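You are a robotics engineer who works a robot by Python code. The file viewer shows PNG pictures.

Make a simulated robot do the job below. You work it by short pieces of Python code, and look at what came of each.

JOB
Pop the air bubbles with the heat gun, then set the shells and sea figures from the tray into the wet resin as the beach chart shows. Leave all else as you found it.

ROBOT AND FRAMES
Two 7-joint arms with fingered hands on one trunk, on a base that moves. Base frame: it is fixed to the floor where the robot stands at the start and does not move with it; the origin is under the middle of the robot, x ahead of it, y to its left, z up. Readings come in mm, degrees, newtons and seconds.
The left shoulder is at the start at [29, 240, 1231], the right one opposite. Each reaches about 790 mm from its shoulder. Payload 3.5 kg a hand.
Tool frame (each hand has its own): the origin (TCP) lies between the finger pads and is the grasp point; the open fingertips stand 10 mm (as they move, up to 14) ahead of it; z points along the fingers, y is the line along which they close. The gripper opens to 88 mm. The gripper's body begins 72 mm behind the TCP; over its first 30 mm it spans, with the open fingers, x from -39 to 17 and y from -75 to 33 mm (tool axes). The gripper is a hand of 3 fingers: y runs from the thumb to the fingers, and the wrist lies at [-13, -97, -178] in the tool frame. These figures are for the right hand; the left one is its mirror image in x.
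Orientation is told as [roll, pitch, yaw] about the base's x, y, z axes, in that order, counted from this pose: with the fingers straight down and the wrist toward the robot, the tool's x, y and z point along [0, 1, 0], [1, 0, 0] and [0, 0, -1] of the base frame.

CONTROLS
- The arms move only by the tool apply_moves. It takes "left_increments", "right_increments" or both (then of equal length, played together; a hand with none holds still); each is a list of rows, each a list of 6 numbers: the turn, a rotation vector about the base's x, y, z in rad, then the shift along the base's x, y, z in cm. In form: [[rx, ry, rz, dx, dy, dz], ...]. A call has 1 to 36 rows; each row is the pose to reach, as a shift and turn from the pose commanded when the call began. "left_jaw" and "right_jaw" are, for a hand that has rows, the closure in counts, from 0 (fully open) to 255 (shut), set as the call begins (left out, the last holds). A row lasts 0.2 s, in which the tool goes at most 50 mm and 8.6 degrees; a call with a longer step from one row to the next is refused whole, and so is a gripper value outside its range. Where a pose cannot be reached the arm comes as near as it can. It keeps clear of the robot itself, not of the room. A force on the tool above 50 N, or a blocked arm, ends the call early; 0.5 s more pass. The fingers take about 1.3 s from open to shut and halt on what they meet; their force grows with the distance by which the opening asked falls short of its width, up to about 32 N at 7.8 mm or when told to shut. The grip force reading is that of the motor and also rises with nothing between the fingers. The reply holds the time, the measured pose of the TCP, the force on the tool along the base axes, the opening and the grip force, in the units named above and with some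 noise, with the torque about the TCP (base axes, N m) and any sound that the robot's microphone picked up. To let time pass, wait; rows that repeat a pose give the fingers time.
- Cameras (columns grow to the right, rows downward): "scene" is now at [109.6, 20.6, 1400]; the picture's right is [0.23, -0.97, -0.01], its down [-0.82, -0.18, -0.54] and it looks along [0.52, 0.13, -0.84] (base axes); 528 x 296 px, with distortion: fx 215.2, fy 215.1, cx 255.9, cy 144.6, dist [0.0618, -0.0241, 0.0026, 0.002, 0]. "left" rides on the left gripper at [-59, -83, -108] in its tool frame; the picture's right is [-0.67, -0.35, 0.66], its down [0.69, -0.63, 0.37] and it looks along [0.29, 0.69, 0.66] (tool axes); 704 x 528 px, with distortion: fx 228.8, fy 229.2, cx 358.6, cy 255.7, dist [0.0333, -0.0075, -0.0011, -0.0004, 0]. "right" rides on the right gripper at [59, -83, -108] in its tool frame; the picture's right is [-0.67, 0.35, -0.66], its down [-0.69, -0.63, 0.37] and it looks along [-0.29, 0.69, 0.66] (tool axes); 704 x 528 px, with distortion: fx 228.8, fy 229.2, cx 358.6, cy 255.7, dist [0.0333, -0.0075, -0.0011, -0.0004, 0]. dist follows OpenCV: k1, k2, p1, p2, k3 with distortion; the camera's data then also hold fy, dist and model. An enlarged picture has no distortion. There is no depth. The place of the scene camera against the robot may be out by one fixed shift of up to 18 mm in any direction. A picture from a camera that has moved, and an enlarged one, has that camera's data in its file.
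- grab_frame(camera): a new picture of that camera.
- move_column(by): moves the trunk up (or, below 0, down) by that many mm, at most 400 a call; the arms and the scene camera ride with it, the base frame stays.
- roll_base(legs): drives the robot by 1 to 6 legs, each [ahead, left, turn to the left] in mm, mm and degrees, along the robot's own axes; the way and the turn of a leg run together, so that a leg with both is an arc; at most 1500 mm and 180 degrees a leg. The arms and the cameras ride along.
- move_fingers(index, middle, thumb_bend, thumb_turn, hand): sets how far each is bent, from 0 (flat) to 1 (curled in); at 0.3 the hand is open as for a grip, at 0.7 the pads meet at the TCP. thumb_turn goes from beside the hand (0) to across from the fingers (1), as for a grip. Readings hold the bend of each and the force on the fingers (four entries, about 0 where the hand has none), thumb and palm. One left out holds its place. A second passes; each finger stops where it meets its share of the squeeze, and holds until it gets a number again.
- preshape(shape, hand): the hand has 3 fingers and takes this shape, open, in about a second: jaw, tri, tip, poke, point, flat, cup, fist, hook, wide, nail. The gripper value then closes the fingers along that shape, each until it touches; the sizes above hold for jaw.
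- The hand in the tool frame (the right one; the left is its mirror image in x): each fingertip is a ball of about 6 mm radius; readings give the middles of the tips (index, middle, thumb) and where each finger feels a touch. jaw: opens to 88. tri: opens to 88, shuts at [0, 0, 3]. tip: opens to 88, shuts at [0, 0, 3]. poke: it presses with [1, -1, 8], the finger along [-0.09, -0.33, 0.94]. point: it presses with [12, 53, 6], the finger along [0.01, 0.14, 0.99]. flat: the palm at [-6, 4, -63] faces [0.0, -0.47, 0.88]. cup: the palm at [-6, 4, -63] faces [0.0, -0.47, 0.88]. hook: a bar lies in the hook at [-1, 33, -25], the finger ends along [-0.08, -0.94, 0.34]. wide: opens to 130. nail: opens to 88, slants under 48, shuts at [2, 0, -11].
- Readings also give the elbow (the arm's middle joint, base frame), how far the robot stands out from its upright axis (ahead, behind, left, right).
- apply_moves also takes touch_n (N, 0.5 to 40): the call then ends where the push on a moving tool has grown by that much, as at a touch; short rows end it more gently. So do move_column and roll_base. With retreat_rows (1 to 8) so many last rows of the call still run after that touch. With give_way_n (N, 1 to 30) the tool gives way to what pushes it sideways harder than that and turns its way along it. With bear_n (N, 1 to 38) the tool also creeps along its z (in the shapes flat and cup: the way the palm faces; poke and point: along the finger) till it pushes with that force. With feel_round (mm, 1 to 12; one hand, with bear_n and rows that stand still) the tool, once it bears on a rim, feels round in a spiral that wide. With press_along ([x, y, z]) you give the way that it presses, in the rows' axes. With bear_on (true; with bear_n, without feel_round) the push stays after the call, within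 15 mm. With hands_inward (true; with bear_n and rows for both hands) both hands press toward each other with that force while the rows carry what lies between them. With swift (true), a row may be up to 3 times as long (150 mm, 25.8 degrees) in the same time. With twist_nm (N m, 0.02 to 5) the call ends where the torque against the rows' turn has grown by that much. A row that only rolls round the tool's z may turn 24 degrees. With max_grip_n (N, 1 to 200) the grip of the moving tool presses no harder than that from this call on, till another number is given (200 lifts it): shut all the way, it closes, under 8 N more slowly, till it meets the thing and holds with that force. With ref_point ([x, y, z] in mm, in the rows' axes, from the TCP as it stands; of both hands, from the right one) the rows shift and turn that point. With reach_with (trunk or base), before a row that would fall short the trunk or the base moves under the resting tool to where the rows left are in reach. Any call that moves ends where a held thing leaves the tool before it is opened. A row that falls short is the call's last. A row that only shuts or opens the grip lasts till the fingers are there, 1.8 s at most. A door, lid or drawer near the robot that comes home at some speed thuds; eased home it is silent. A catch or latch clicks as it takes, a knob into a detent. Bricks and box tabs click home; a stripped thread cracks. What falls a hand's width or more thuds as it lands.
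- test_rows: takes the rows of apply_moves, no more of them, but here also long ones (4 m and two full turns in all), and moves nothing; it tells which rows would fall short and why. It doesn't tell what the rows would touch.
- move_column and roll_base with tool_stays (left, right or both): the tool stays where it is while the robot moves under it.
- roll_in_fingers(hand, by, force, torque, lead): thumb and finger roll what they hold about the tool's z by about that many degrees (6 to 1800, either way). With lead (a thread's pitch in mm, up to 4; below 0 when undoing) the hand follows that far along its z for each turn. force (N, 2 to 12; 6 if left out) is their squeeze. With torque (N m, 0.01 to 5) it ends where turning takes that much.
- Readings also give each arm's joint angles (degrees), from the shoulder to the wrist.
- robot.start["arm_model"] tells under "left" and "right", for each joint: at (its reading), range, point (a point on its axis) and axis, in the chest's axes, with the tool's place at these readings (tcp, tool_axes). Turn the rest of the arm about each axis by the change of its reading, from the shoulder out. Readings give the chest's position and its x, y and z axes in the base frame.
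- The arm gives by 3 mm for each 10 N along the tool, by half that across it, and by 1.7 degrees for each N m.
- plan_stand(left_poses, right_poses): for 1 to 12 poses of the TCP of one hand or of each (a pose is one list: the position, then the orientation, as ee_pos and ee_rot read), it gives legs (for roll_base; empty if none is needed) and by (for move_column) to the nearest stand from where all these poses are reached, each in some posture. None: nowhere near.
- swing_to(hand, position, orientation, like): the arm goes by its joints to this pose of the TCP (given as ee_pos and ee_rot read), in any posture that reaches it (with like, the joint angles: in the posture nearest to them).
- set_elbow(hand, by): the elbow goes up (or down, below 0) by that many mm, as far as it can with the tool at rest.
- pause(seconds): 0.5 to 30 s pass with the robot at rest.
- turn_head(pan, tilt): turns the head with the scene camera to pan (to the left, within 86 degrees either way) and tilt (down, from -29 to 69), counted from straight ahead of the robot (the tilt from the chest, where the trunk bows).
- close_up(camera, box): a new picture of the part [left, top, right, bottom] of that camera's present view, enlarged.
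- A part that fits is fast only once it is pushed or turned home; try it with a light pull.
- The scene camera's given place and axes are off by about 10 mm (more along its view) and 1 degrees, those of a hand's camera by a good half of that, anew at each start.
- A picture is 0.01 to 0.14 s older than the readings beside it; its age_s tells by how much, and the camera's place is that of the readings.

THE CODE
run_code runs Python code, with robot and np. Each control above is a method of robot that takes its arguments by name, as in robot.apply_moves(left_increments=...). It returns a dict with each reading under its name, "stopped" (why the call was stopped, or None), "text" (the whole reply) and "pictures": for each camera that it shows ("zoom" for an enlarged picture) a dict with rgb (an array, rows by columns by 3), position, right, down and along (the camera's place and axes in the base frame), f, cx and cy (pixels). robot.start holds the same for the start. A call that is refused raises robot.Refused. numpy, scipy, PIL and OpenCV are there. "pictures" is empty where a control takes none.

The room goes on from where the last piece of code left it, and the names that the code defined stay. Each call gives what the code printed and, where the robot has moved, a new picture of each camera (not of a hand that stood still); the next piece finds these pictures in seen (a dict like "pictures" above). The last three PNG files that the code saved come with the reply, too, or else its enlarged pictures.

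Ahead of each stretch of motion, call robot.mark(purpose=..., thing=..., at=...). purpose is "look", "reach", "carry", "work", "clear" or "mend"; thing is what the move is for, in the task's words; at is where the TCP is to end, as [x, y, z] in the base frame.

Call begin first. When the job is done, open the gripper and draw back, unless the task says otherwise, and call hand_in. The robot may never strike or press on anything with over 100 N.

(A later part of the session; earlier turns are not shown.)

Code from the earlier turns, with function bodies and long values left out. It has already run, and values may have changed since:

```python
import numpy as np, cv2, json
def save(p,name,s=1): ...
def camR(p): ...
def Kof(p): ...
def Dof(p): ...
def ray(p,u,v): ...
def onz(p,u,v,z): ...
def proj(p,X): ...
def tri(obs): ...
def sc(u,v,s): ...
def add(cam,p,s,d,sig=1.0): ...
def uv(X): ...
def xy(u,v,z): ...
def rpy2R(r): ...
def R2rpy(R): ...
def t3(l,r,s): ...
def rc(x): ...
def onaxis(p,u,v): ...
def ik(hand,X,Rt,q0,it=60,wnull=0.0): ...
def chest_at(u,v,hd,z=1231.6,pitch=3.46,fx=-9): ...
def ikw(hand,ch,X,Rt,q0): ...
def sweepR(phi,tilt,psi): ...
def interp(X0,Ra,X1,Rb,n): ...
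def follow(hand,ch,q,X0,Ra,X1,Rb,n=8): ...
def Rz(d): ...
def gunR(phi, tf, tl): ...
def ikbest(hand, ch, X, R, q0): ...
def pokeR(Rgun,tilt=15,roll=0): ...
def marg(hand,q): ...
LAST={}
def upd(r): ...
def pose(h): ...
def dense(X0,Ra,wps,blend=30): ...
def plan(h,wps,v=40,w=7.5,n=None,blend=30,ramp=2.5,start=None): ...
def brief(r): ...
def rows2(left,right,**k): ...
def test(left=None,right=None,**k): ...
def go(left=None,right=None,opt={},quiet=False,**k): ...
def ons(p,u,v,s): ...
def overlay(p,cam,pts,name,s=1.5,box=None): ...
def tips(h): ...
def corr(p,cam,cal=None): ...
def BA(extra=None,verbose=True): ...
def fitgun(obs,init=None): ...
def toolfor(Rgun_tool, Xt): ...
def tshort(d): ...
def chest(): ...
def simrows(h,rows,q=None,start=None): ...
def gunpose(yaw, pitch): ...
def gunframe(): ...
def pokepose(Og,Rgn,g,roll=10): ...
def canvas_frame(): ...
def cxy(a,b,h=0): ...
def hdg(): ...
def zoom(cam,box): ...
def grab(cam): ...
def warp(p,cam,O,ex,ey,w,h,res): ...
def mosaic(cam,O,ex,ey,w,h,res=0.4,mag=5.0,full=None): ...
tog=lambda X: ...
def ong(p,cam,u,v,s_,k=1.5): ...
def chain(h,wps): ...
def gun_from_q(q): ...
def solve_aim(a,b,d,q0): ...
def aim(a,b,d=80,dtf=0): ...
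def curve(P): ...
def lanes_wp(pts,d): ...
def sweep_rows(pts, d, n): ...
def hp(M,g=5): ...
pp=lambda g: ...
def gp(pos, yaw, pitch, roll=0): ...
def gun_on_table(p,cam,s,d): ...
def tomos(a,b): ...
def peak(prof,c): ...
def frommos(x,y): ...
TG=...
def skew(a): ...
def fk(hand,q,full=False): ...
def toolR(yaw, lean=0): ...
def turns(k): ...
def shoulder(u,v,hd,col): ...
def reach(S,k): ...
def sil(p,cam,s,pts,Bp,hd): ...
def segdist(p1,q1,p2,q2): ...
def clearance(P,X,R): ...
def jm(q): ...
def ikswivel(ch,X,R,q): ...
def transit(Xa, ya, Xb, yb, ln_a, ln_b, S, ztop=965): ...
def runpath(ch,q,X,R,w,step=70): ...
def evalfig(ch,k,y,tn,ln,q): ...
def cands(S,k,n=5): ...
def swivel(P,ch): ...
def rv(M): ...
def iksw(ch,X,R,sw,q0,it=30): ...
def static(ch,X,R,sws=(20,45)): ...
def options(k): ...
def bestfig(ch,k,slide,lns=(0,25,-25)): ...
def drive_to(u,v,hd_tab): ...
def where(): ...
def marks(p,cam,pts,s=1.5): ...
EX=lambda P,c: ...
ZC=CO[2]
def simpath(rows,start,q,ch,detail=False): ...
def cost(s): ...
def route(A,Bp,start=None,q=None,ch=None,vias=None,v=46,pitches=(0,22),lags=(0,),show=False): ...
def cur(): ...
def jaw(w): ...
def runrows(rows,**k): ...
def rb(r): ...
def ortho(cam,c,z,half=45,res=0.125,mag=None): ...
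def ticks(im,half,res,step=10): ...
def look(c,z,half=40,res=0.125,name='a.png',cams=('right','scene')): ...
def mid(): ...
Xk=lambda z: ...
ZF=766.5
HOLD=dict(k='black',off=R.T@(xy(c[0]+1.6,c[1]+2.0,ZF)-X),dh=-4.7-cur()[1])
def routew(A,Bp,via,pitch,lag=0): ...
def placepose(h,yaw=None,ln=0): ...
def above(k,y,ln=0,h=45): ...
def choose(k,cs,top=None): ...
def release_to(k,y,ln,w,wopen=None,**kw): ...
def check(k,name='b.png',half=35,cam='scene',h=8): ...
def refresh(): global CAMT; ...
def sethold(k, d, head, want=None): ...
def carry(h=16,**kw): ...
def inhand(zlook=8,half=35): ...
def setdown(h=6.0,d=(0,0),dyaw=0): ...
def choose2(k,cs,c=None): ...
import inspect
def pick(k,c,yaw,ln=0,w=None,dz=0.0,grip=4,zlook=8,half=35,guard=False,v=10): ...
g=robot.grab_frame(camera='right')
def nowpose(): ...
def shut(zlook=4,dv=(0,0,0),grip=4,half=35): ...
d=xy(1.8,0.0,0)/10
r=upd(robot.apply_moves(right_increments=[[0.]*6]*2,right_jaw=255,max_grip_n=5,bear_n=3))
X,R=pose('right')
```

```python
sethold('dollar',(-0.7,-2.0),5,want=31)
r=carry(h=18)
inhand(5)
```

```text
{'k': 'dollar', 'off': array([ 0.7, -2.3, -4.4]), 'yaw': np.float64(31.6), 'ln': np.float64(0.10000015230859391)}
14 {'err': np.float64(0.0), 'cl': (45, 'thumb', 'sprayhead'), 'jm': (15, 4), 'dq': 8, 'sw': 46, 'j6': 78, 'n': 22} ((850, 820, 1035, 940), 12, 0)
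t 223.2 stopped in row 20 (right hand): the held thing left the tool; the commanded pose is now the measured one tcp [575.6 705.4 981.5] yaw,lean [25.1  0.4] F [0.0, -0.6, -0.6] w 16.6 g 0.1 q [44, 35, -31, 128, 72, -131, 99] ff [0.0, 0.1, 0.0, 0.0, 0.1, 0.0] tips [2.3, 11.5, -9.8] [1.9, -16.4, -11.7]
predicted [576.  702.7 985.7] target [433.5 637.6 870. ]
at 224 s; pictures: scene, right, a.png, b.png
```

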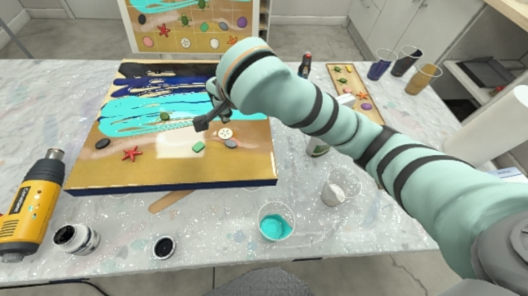

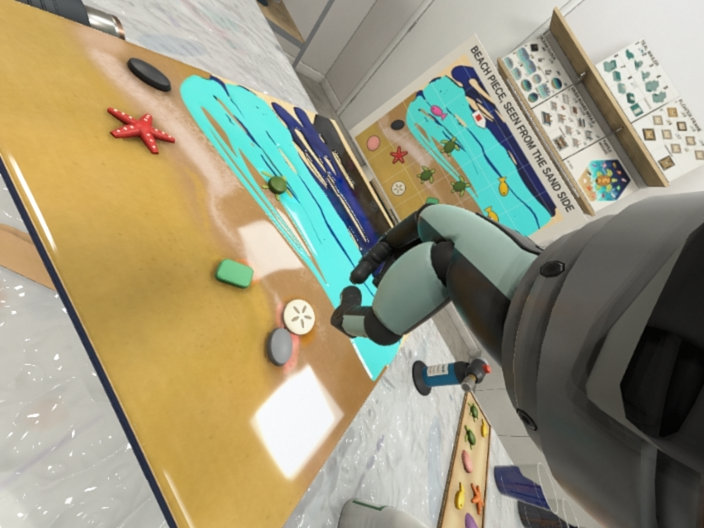

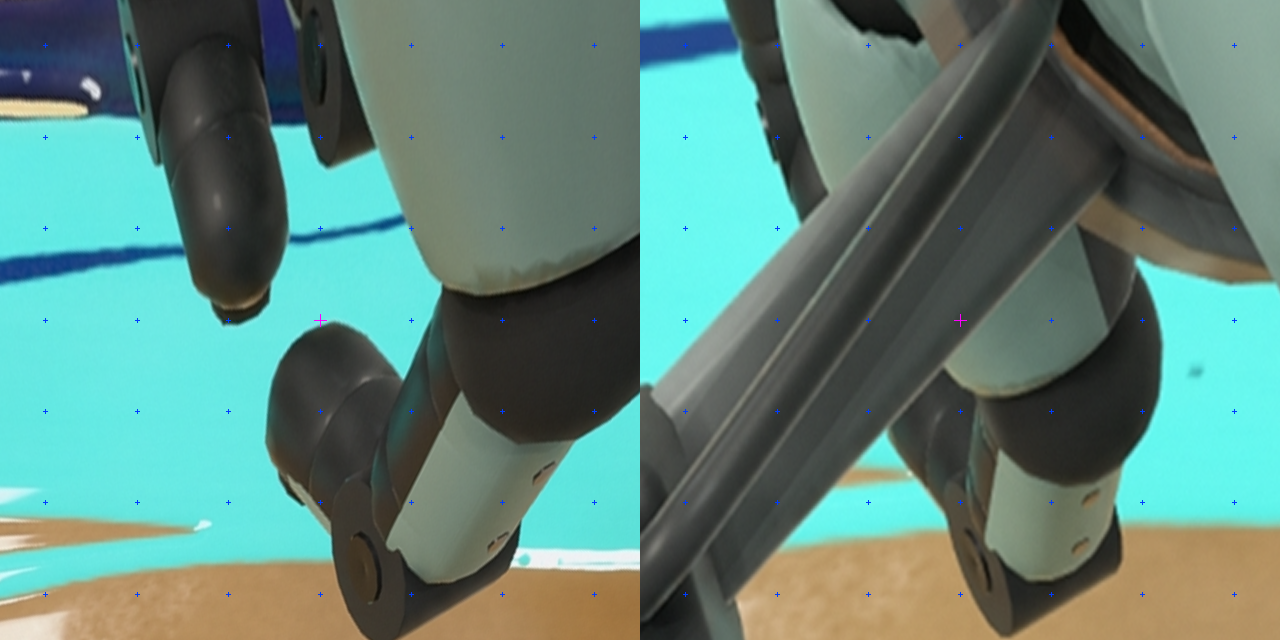

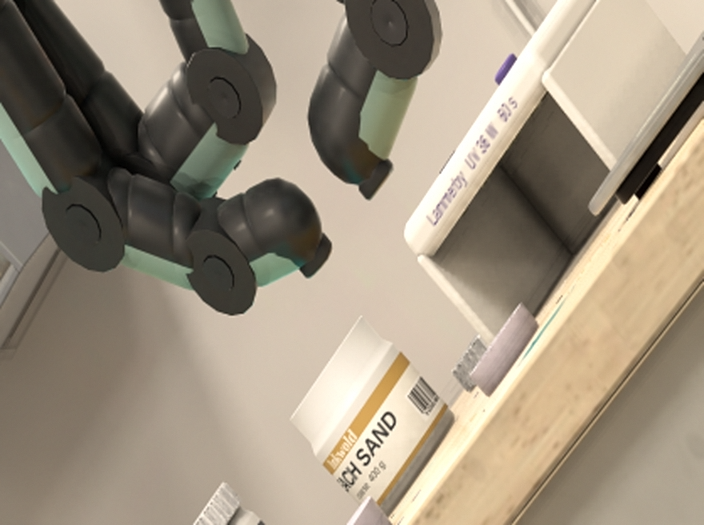

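```python
print(r['text'])
P=tri([(corr(grab('right'),'right'),(299,317)),(corr(grab('scene'),'scene'),(225.5,133))]) if False else None
g=corr(grab('right'),'right');Pd=onz(g,[(299,317)],ZC+8);print(uv(np.array(Pd).reshape(-1,3)[0]))
cd=uv(np.array(Pd).reshape(-1,3)[0])[:2]
look(cd,ZC+7,half=60,res=60/320)
look(cd,ZC+7,half=35,res=35/320,name='b.png')
```

```text
t: 223.2
left_ee_pos: [304.5, 30.3, 860.3]
left_ee_rot: [-4.2, 0.2, -32.6]
left_wrist_force: [0.1, -0.5, 0.5]
left_torque: [-0.05, 0.01, -0.01]
left_width: 99.4
left_grasp_force: 0.1
left_shape: wide
left_bend: [0.27, 0.27, 0.09, 0.98]
left_finger forces: [0.0, 0.0, 0.0, 0.1, 0.1, 0.0]
left_fingertips: [[-5.1, 54.9, -1.0], [9.2, 55.2, 0.7], [-0.5, -56.3, -1.8]]
left_joint angles: [-21.0, 67.5, 21.2, 90.3, 139.1, -98.7, -52.7]
left_elbow: [61.7, -120.1, 1079.5]
right_ee_pos: [817.5, -400.7, 981.5]
right_ee_rot: [-0.4, -5.4, 38.2]
right_wrist_force: [0.0, -0.6, -0.6]
right_torque: [0.02, -0.01, 0.03]
right_width: 16.6
right_grasp_force: 0.1
right_shape: nail
right_bend: [0.73, 0.93, 0.5, 1.0]
right_finger forces: [0.0, 0.1, 0.0, 0.0, 0.1, 0.0]
right_fingertips: [[2.3, 11.5, -9.8], [-7.4, -2.7, -40.7], [1.9, -16.4, -11.7]]
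right_joint angles: [44.4, 34.8, -30.6, 128.3, 71.9, -130.9, 98.7]
right_elbow: [778.6, -715.9, 993.1]
right joints allow a turn about the tool's z of: [20.0, -170.0]
trunk travel left (down, up): [-252.0, 202.0]
robot x, y, heading: [358.7, -550.6, 33.3]
stands out: [508.0, 265.0, 666.0, 442.0]
chest position: [365.6, -548.1, 1175.9]
chest axes: [[0.8318, 0.5441, -0.1103], [-0.5474, 0.8369, 0.0001], [0.0924, 0.0603, 0.9939]]
head pan, tilt: [-24.9, 50.1]
stopped in row 20 (right hand): the held thing left the tool; the commanded pose is now the measured one
Traceback (most recent call last):
  File "code123", line 3, in <module>
    g=corr(grab('right'),'right');Pd=onz(g,[(299,317)],ZC+8);print(uv(np.array(Pd).reshape(-1,3)[0]))
                                     ~~~^^^^^^^^^^^^^^^^^^^^
TypeError: onz() missing 1 required positional argument: 'z'
at 224 s; pictures: none, as the robot has not moved
```

```python
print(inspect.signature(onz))
g=corr(grab('right'),'right');Pd=np.array(onz(g,299,317,ZC+8)).reshape(-1,3)[0];print(uv(Pd))
cd=uv(Pd)[:2]
look(cd,ZC+7,half=60,res=60/320)
look(cd,ZC+7,half=35,res=35/320,name='b.png')
```

```text
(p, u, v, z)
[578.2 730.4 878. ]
at 224 s; pictures: a.png, b.png
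```

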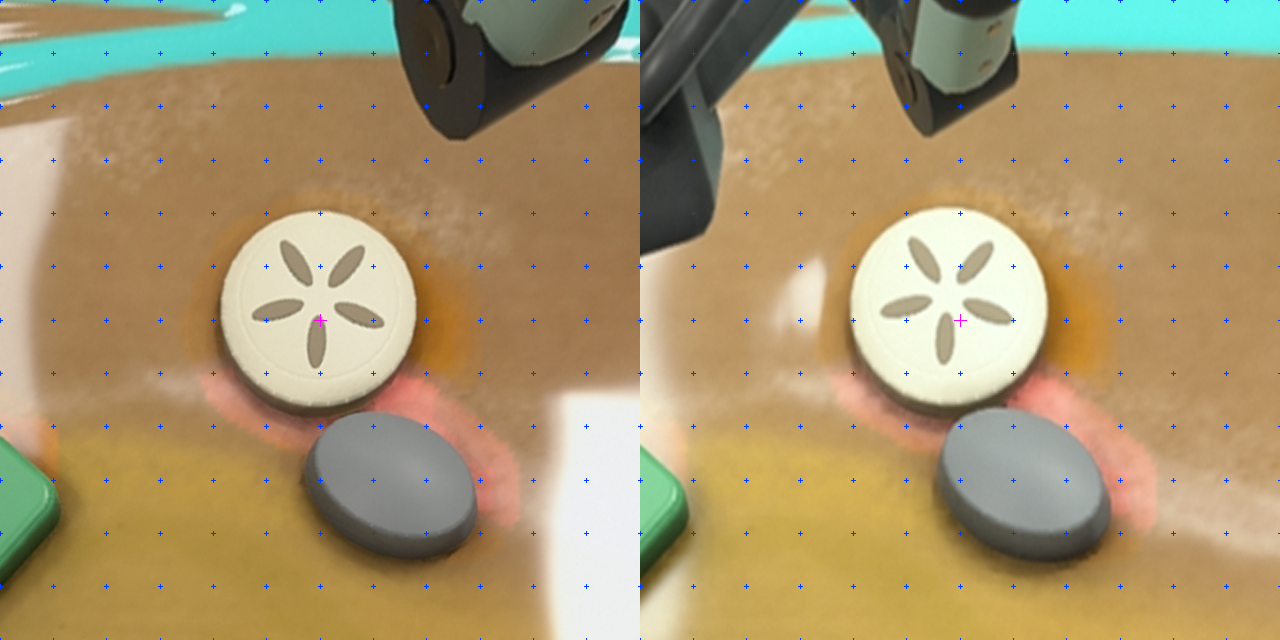

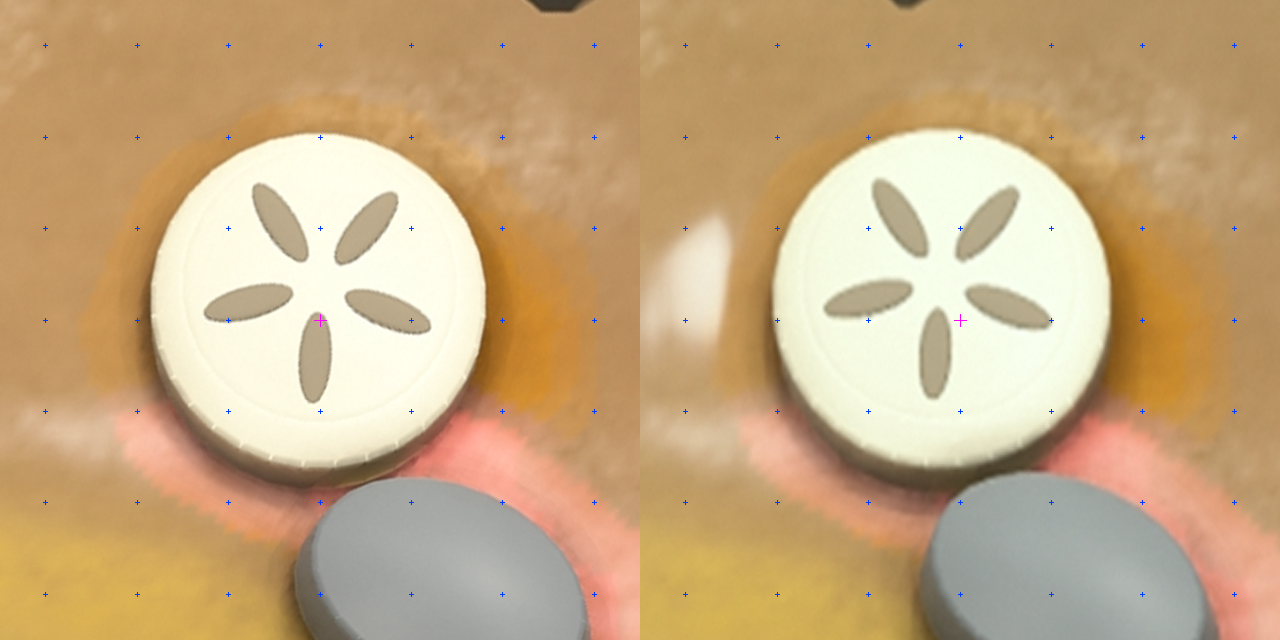

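```python
Xd=xy(578,732.5,ZC+5)
U=proj(corr(grab('left'),'left'),Xd+xy(5,-15,0))[0];s=13;p=zoom('left',[U[0]-s*1.33,U[1]-s,U[0]+s*1.33,U[1]+s]);im=cv2.resize(p['rgb'],None,fx=2,fy=2,interpolation=cv2.INTER_CUBIC);q=corr(p,'left')
for z,col in((ZC,(255,0,0)),(ZC+6,(0,0,255))):
    for a in np.arange(0,360,10):
        u=proj(q,xy(578+18.5*np.cos(np.radians(a)),732.5+18.5*np.sin(np.radians(a)),z))[0]*2+.5;cv2.circle(im,(int(u[0]),int(u[1])),1,col,-1)
save(im,'b.png');print(uv(np.array(p['position'])))
ch=chest()
for y,y2 in((-30,28),(-40,18),(-20,38),(80,66),(90,76),(70,56)):
    Rr=toolR(y,0);Xa=xy(578,732.5,ZC-4)
    rows=plan('right',[(Xa+[0,0,30],Rr),(Xa,Rr)],v=20,w=8);s=simpath(rows,pose('right'),np.array(LAST['right_joint angles']),ch)
    Xb=cxy(189,36.4,0);R2=toolR(y2,0)
    rows=plan('right',[(Xa+[0,0,25],Rr),(Xb+[0,0,25],R2),(Xb,R2)],v=30,w=8,start=(Xa,Rr));s2=simpath(rows,(Xa,Rr),s['q'],ch)
    f=lambda s:{x:(float(v) if x=='err' else v) for x,v in s.items() if x!='q'}
    print(y,y2,f(s),s['q'].round(),'\n    ',f(s2),s2['q'].round())
```

```text
[ 13.9 208.4 970.8]
-30 28 {'err': 0.2, 'cl': (-2, 'upper', 'cupT'), 'jm': (3, 6), 'dq': 11, 'sw': 18, 'j6': 132, 'n': 11} [  35.    5.  -25.  100.   44. -155.  137.] 
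     {'err': 0.3, 'cl': (-1, 'upper', 'cupT'), 'jm': (5, 6), 'dq': 7, 'sw': 46, 'j6': 116, 'n': 11} [  49.   15.  -54.  104.   51. -116.  101.]
-40 18 {'err': 0.3, 'cl': (27, 'upper', 'cup'), 'jm': (3, 3), 'dq': 48, 'sw': 164, 'j6': 60, 'n': 12} [ 123.   15. -144.   97.  113.  -60.  169.] 
     {'err': 0.1, 'cl': (1000000000,), 'jm': (3, 3), 'dq': 5, 'sw': 156, 'j6': 51, 'n': 11} [ 126.    7. -132.  102.   75.  -52.  155.]
-20 38 {'err': 0.2, 'cl': (20, 'upper', 'cup'), 'jm': (6, 6), 'dq': 9, 'sw': 39, 'j6': 132, 'n': 9} [  40.   20.  -38.  105.   61. -150.  142.] 
     {'err': 0.1, 'cl': (21, 'upper', 'cup'), 'jm': (9, 6), 'dq': 7, 'sw': 55, 'j6': 104, 'n': 11} [  54.   21.  -58.  106.   54. -104.   93.]
80 66 {'err': 0.3, 'cl': (24, 'fore', 'sprayhead'), 'jm': (16, 4), 'dq': 12, 'sw': 49, 'j6': 86, 'n': 11} [ 36.  38. -27. 101.  86. -86.   6.] 
     {'err': 0.1, 'cl': (26, 'fore', 'sprayhead'), 'jm': (36, 4), 'dq': 8, 'sw': 41, 'j6': 87, 'n': 9} [ 44.  18. -44. 104.  59. -93.  46.]
90 76 {'err': 0.3, 'cl': (17, 'fore', 'sprayhead'), 'jm': (16, 4), 'dq': 12, 'sw': 49, 'j6': 89, 'n': 12} [ 38.  37. -27.  97.  94. -89.  -5.] 
     {'err': 0.1, 'cl': (20, 'fore', 'sprayhead'), 'jm': (39, 4), 'dq': 7, 'sw': 42, 'j6': 89, 'n': 9} [ 45.  19. -42. 102.  65. -90.  33.]
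70 56 {'err': 0.3, 'cl': (32, 'fore', 'sprayhead'), 'jm': (17, 4), 'dq': 14, 'sw': 50, 'j6': 84, 'n': 9} [ 35.  38. -28. 105.  78. -84.  18.] 
     {'err': 0.1, 'cl': (30, 'upper', 'cup'), 'jm': (33, 4), 'dq': 8, 'sw': 40, 'j6': 85, 'n': 9} [ 44.  17. -45. 106.  53. -98.  59.]
at 224 s; pictures: b.png
```

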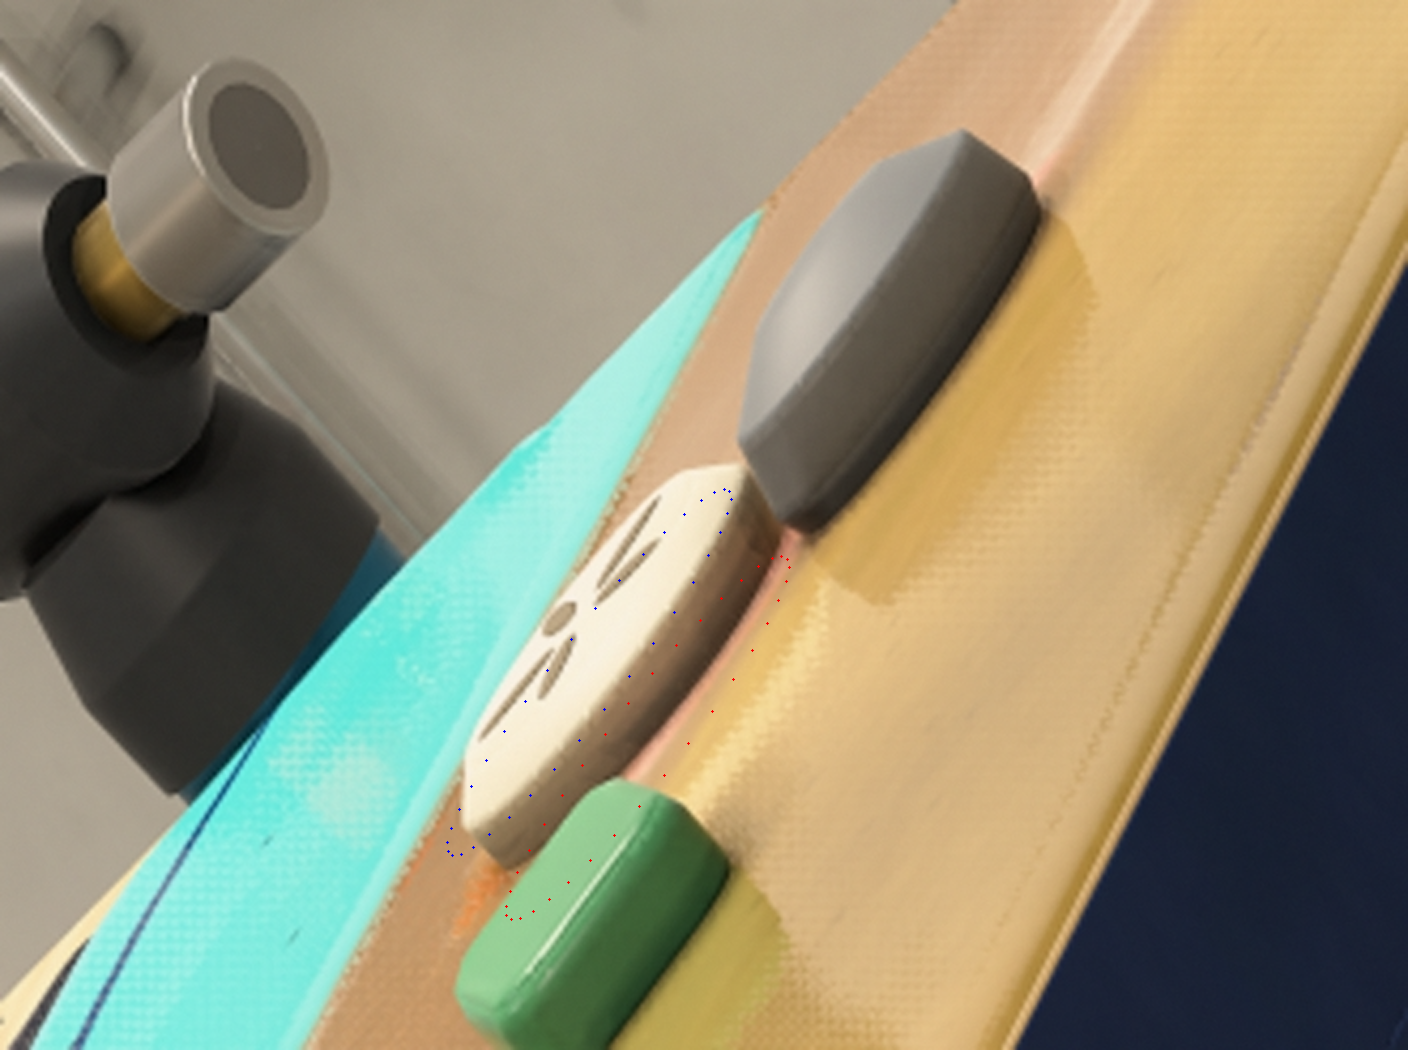

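```python
Rt=toolR(70,0);Xk=xy(578.0,732.3,ZC-4)-Rt@np.array([0.7,-0.6,0])
robot.mark(purpose='mend',thing='sand dollar',at=[float(x) for x in Xk])
r=go(right=[(Xk+[0,0,45],toolR(66,0)),(Xk+[0,0,14],Rt)],v=18,w=8,blend=15,opt=dict(right_jaw=jaw(47)),quiet=True);rb(r)
def side(X,s=13,name='b.png'):
    U=proj(corr(grab('left'),'left'),X)[0];p=zoom('left',[U[0]-s*1.33,U[1]-s,U[0]+s*1.33,U[1]+s])
    dn=np.array([0,0,-1.]);a=np.degrees(np.arctan2(np.dot(dn,p['right']),np.dot(dn,p['down'])))
    im=p['rgb'];M=cv2.getRotationMatrix2D((im.shape[1]/2,im.shape[0]/2),-a,1.6);M[:,2]+=[(1100-im.shape[1])/2,(640-im.shape[0])/2]
    im=cv2.warpAffine(im,M,(1100,640),flags=cv2.INTER_CUBIC)
    if name:save(im,name)
    return im
look((578,732.3),ZC+6,half=40);side(xy(578,732,ZC+12),s=16);print(uv(Xk))
```

```text
t 225.8 None tcp [577.1 733.  880. ] yaw,lean [70.1  0. ] F [0.2, 0.0, 0.0] w 46.9 g 0.1 q [36, 38, -27, 107, 79, -87, 20] ff [0.0, 0.0, 0.1, 0.0, 0.0, 0.0] tips [0.1, 29.6, -10.7] [-0.2, -30.9, -10.5]
[577.7 733.2 866. ]
at 226 s; pictures: scene, right, a.png, b.png
```

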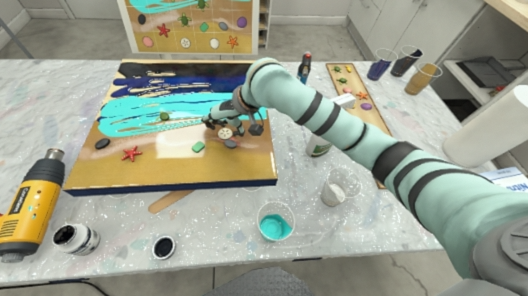

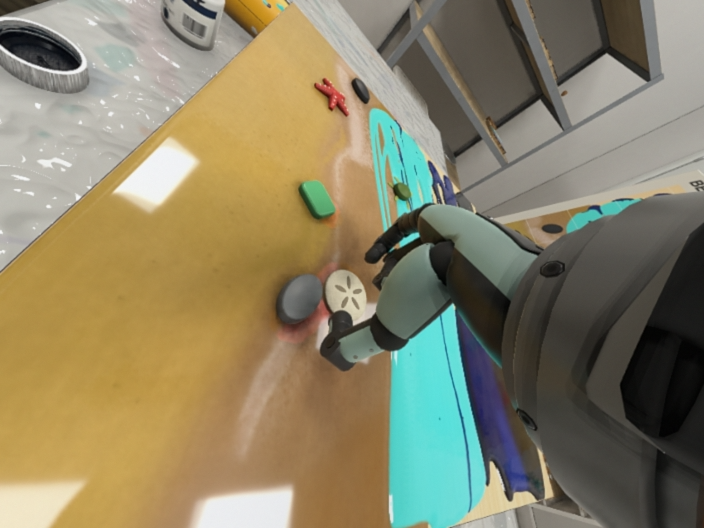

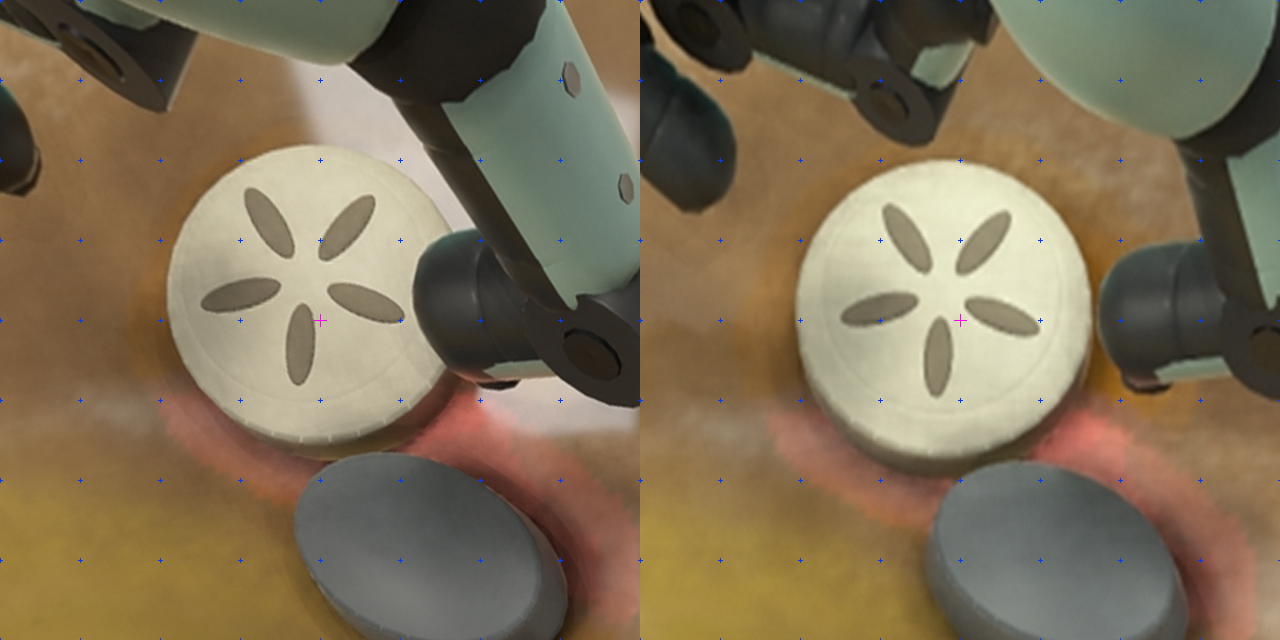

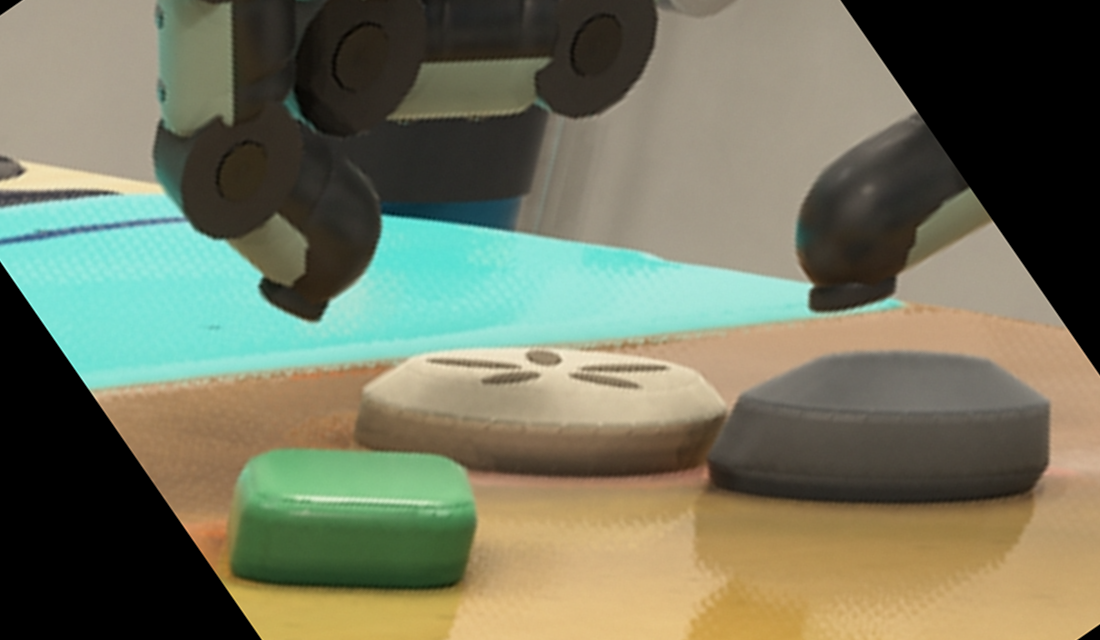

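```python
d=xy(0.2,2.1,0)/10
r=upd(robot.apply_moves(right_increments=[[0,0,0,float(d[0]*f),float(d[1]*f),z] for f,z in((.7,-.4),(1,-.8),(1,-1.05),(1,-1.2),(1,-1.3),(1,-1.3))],bear_n=2));rb(r)
X,R=pose('right');look((577.6,734.3),ZC+6,half=40);side(xy(578,732,ZC+10),s=16);
```

```text
t 227.3 None tcp [577.2 734.6 865. ] yaw,lean [70.   0.1] F [0.5, 0.2, 1.2] w 46.8 g 0.0 q [35, 37, -27, 105, 77, -85, 18] ff [0.0, 0.0, 0.1, 0.1, 1.2, 0.0] tips [0.1, 29.6, -10.7] [-0.2, -30.9, -10.5] right_touch: [-, -, [-2.9, -26.0, -3.1]]
at 227 s; pictures: scene, right, a.png, b.png
```

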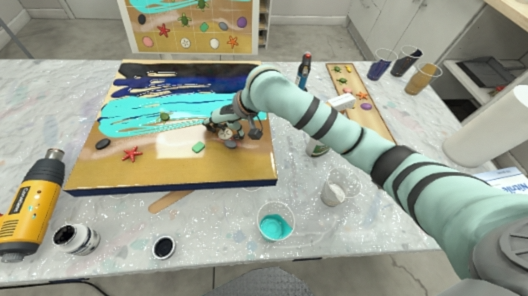

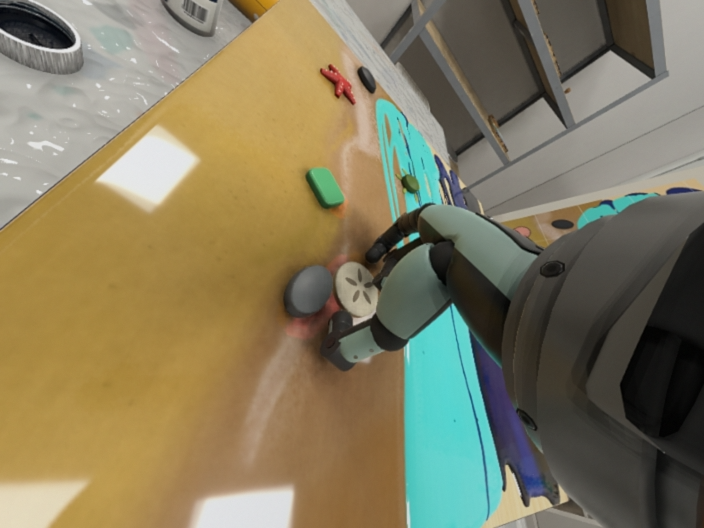

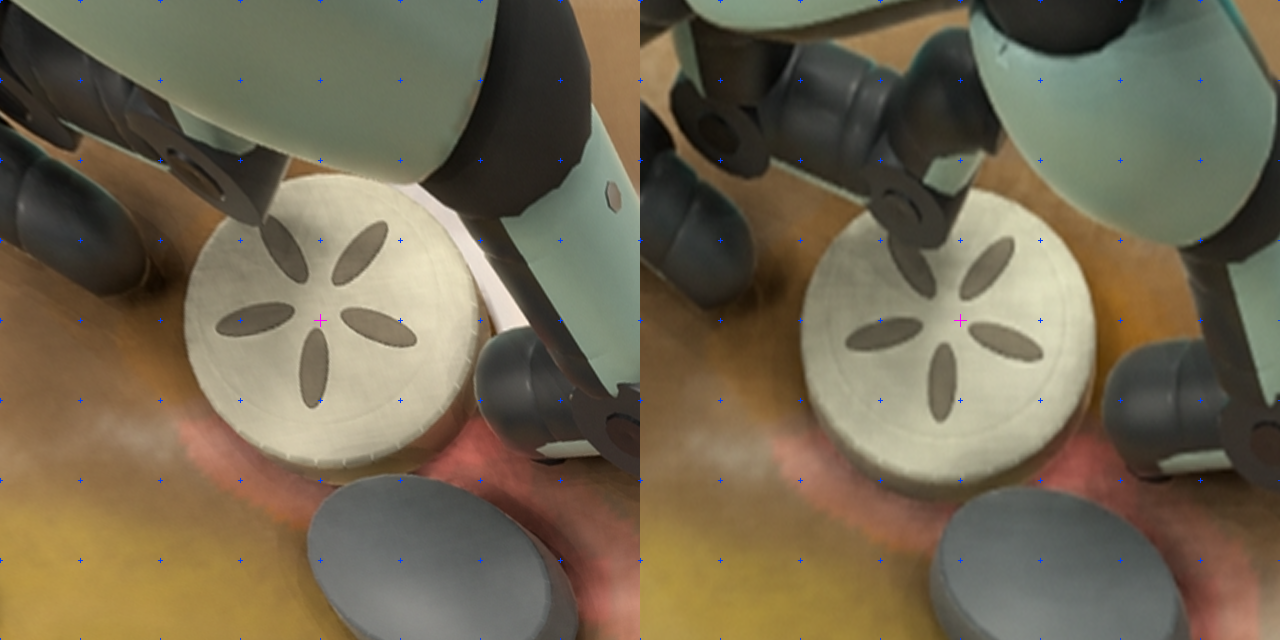

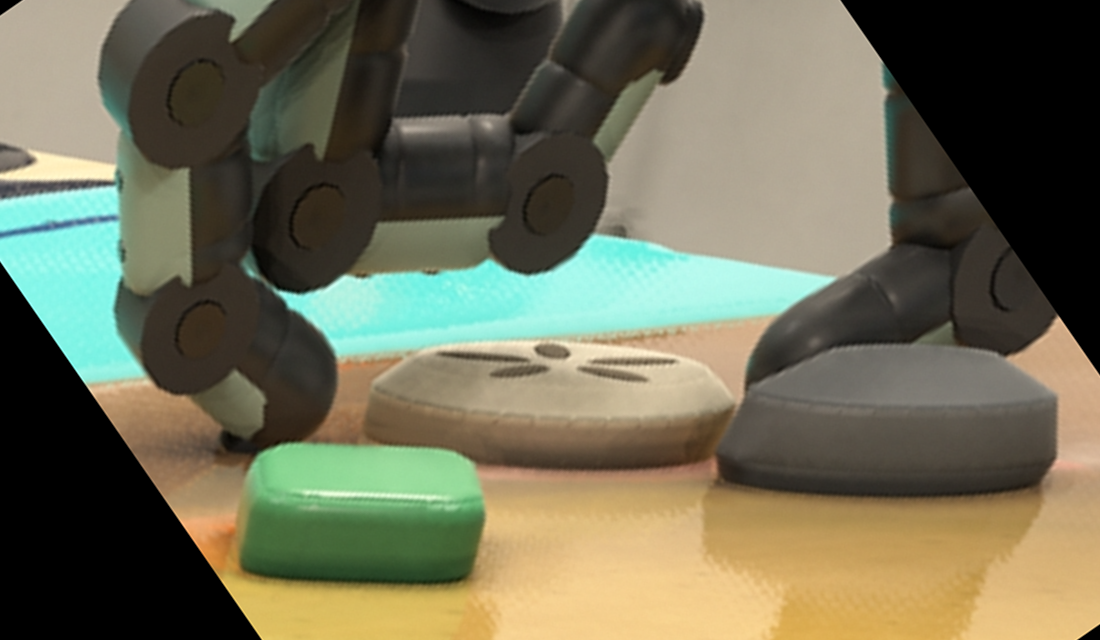

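```python
r=upd(robot.apply_moves(right_increments=[[0.]*6]*2,right_jaw=255,max_grip_n=3,bear_n=2));rb(r)
X,R=pose('right');look(uv(X+R@np.array([0,-0.3,3.0]))[:2],ZC+6,half=35,res=35/320);side(xy(578,732,ZC+10),s=16);
```

```text
t 229.2 None tcp [577.1 734.5 864.5] yaw,lean [70.   0.1] F [-0.5, 0.4, 0.9] w 32.5 g 3.1 q [35, 37, -27, 105, 77, -85, 17] ff [4.9, 0.0, 0.1, 0.0, 3.9, 0.1] tips [1.2, 20.1, -10.8] [0.1, -24.0, -10.8] right_touch: [[1.2, 17.9, -9.1], -, [-0.3, -19.1, -10.8]]
at 229 s; pictures: scene, right, a.png, b.png
```

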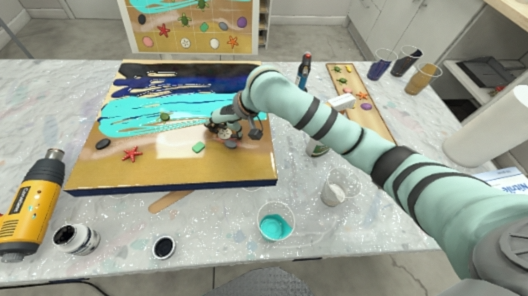

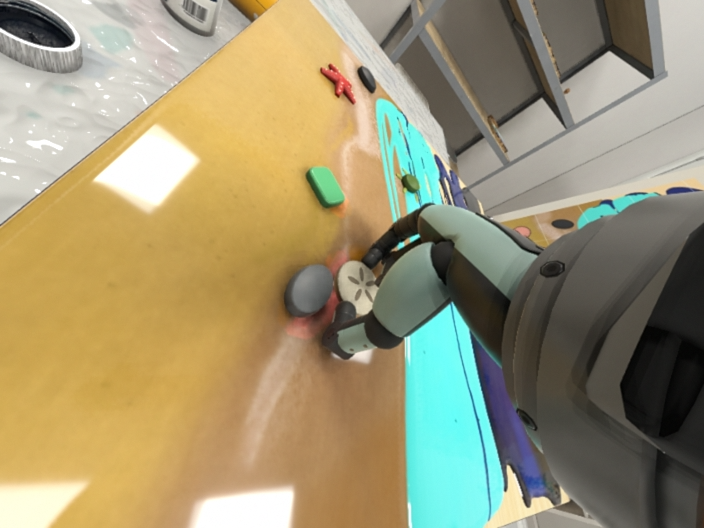

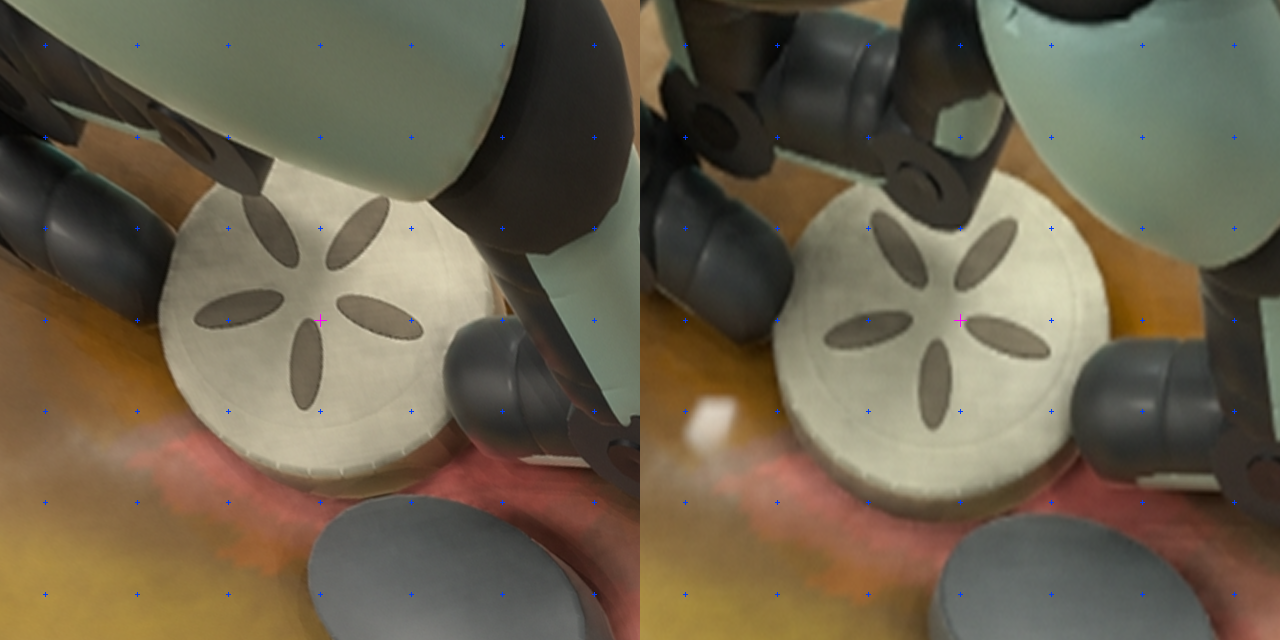

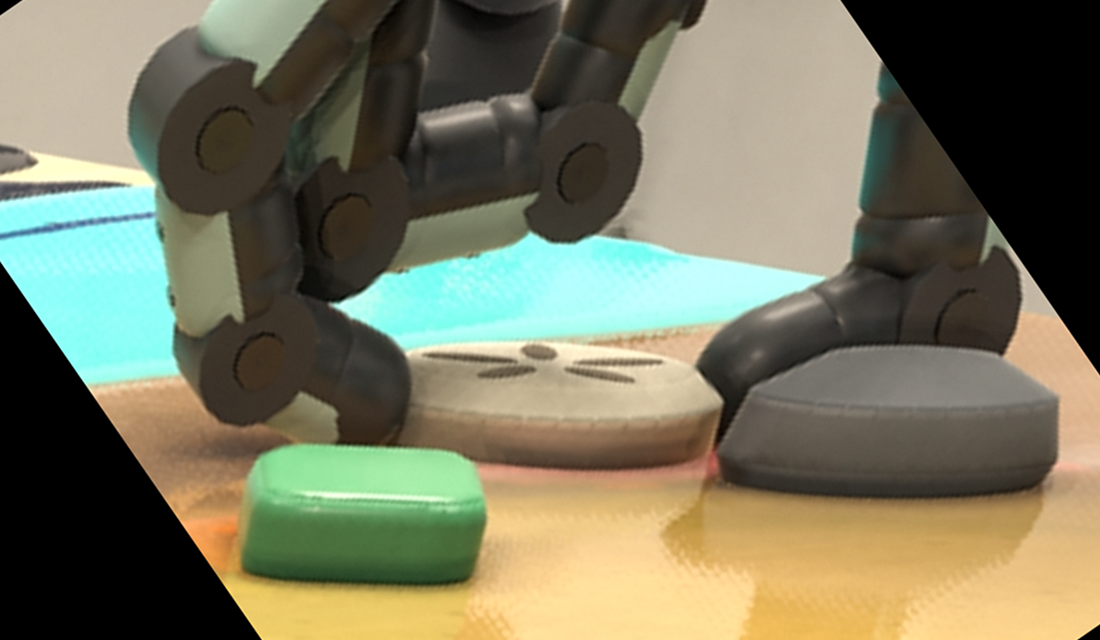

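```python
X,R=pose('right');c=uv(X+R@np.array([0,-0.3,3.0]))
HOLD.clear();HOLD.update(k='dollar',off=R.T@(xy(c[0]+0.9,c[1]+0.3,ZC+1.0)-X),yaw=70+36.4-50,ln=0);print(HOLD)
Xb,Rb=placepose(12);X1=X+[0,0,20]
rows=plan('right',[(X1+(Xb-X1)*.1*np.array([1,1,0])+[0,0,4],R),(Xb+[0,0,14]-(Xb-X1)*.12*np.array([1,1,0]),Rb),(Xb,Rb)],v=32,w=8,blend=20,start=(X1,R))
print(len(rows),tshort(dict(right_increments=rows))[:80])
robot.mark(purpose='mend',thing='sand dollar',at=[float(x) for x in placepose(4)[0]])
r=upd(robot.apply_moves(right_increments=[[0,0,0,0,0,z] for z in(.4,1.1,1.8,2.0)]));rb(r)
i1=side(pose('right')[0]+[0,0,8],s=16,name=None)
if not r['stopped'] and r['right_width']>30.5:
    r=upd(robot.apply_moves(right_increments=rows));rb(r)
    i2=side(pose('right')[0]+[0,0,8],s=19,name=None)
    X,R=pose('right');c=uv(X+R@HOLD['off']);print('predicted',c,'target',uv(cxy(*TG['dollar'][:2])));look(c[:2],c[2]+5,half=35,res=35/320)
    save(np.vstack([i1,i2]),'b.png')
else: save(i1,'b.png')
```

```text
{'k': 'dollar', 'off': array([-0.6, -1. , -6.5]), 'yaw': 56.400000000000006, 'ln': 0}
8 every row is in reach
t 230.5 None tcp [576.5 734.2 883.1] yaw,lean [70. -0.] F [0.6, 0.7, -0.8] w 32.5 g 3.2 q [36, 39, -27, 107, 80, -87, 20] ff [3.3, 0.0, 0.1, 0.1, 3.4, 0.1] tips [1.2, 20.1, -10.8] [0.1, -24.0, -10.8] right_touch: [[1.3, 18.0, -10.7], -, [0.1, -18.8, -10.4]]
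t 232.6 None tcp [429.9 636.9 874.7] yaw,lean [56.1 -0.1] F [-1.0, -0.2, 0.3] w 32.5 g 3.0 q [43, 16, -44, 106, 54, -100, 59] ff [2.8, 0.0, 0.1, 0.0, 2.9, 0.0] tips [1.2, 20.1, -10.8] [1.3, -23.4, -12.3] right_touch: [[0.3, 18.4, -9.0], -, [-0.1, -18.7, -9.9]]
predicted [431.  636.9 881.2] target [433.5 637.6 870. ]
at 233 s; pictures: scene, right, a.png, b.png
```

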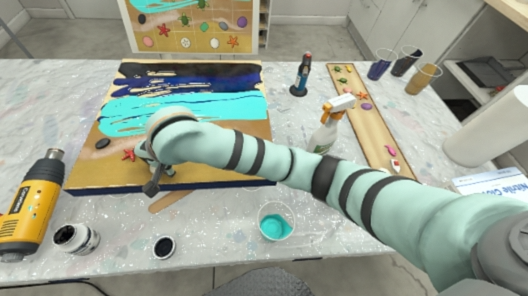

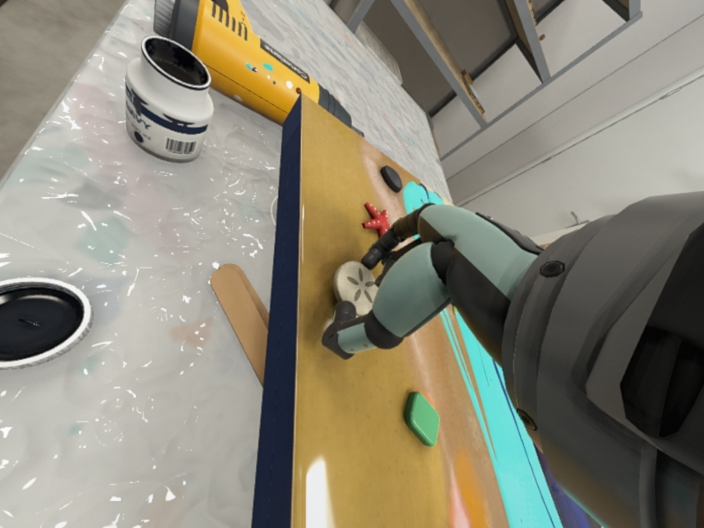

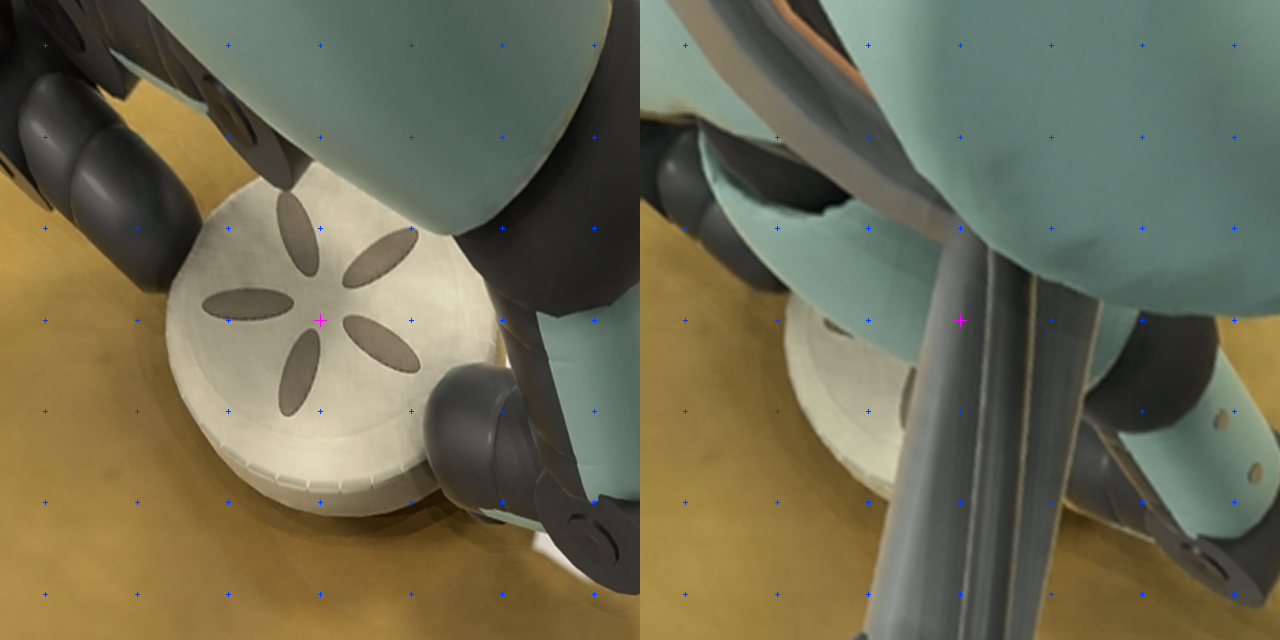

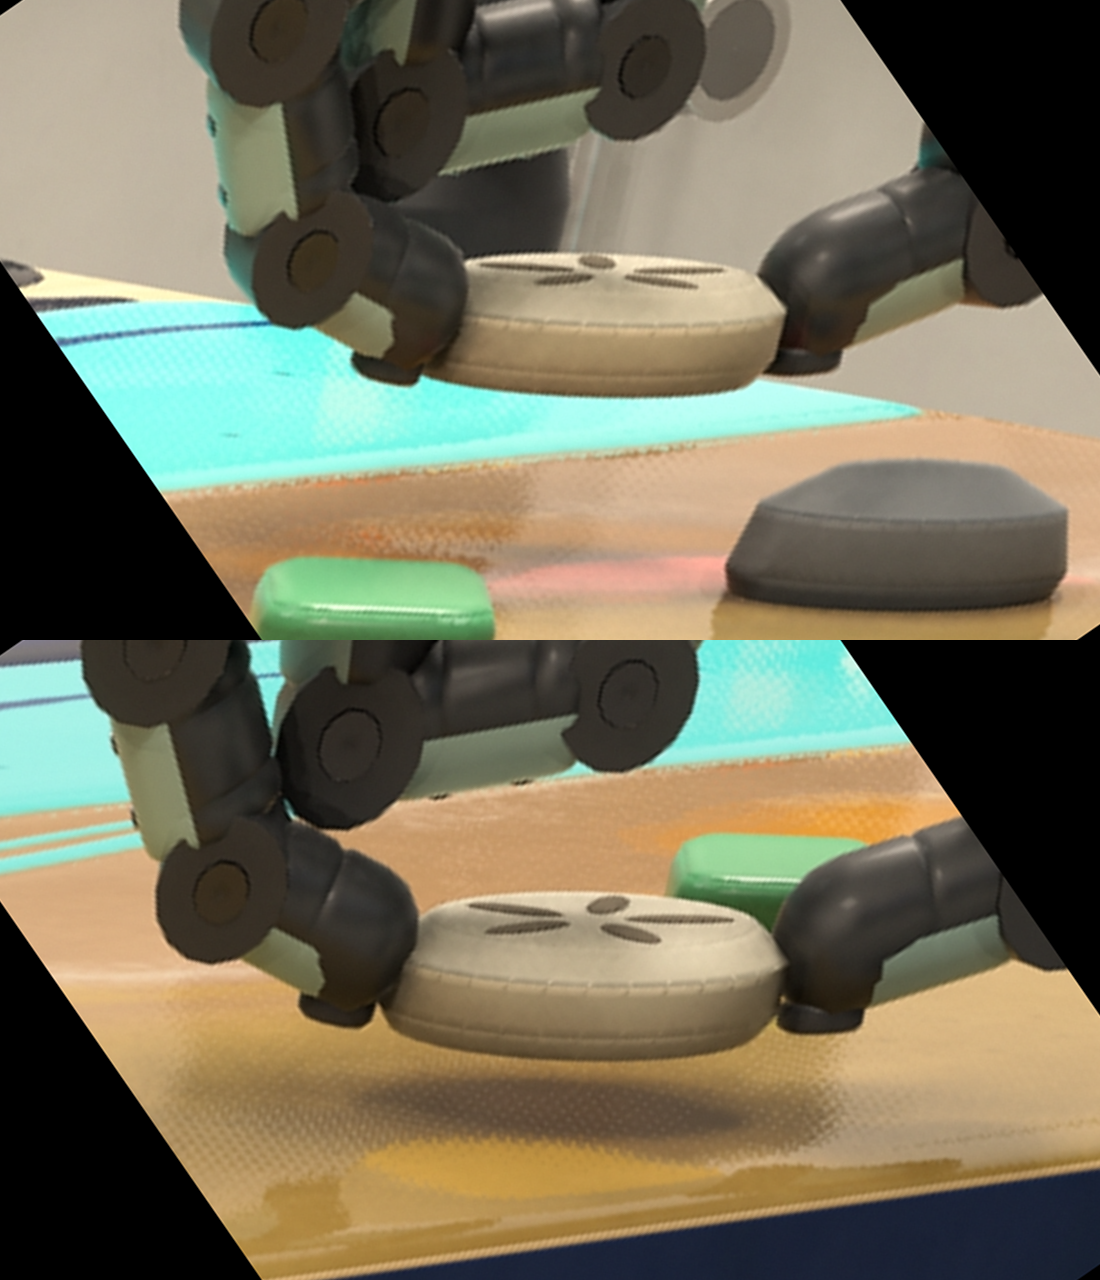

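```python
setdown(5.4,d=(-1.0,0.8))
r=upd(robot.apply_moves(right_increments=[[0.]*6],right_jaw=jaw(44)));rb(r)
side(pose('right')[0]+[0,0,8],s=19)
look((1035,658.5),ZF+6,half=35,res=35/320,cams=('scene',));check('white',half=35,name='c.png');
```

```text
t 233.6 None tcp [433.1 639.1 868.4] yaw,lean [56.8 -0.1] F [-0.4, -0.3, -0.3] w 32.5 g 3.1 q [43, 17, -44, 106, 54, -98, 57] ff [2.9, 0.0, 0.1, 0.0, 2.9, 0.0] tips [1.2, 20.1, -10.8] [1.3, -23.4, -12.3] right_touch: [[0.6, 18.3, -9.0], -, [0.0, -19.1, -10.9]]
bottom at [434.3 639.    4.9]
t 234.7 None tcp [433.  639.1 868.5] yaw,lean [56.8 -0.1] F [-0.3, -0.2, -0.7] w 43.4 g 0.2 q [43, 17, -44, 106, 54, -98, 57] ff [0.1, 0.0, 0.0, 0.0, 0.1, 0.0] tips [-0.1, 27.4, -10.9] [0.8, -27.8, -10.5]
at 235 s; pictures: scene, right, b.png, a.png, c.png
```

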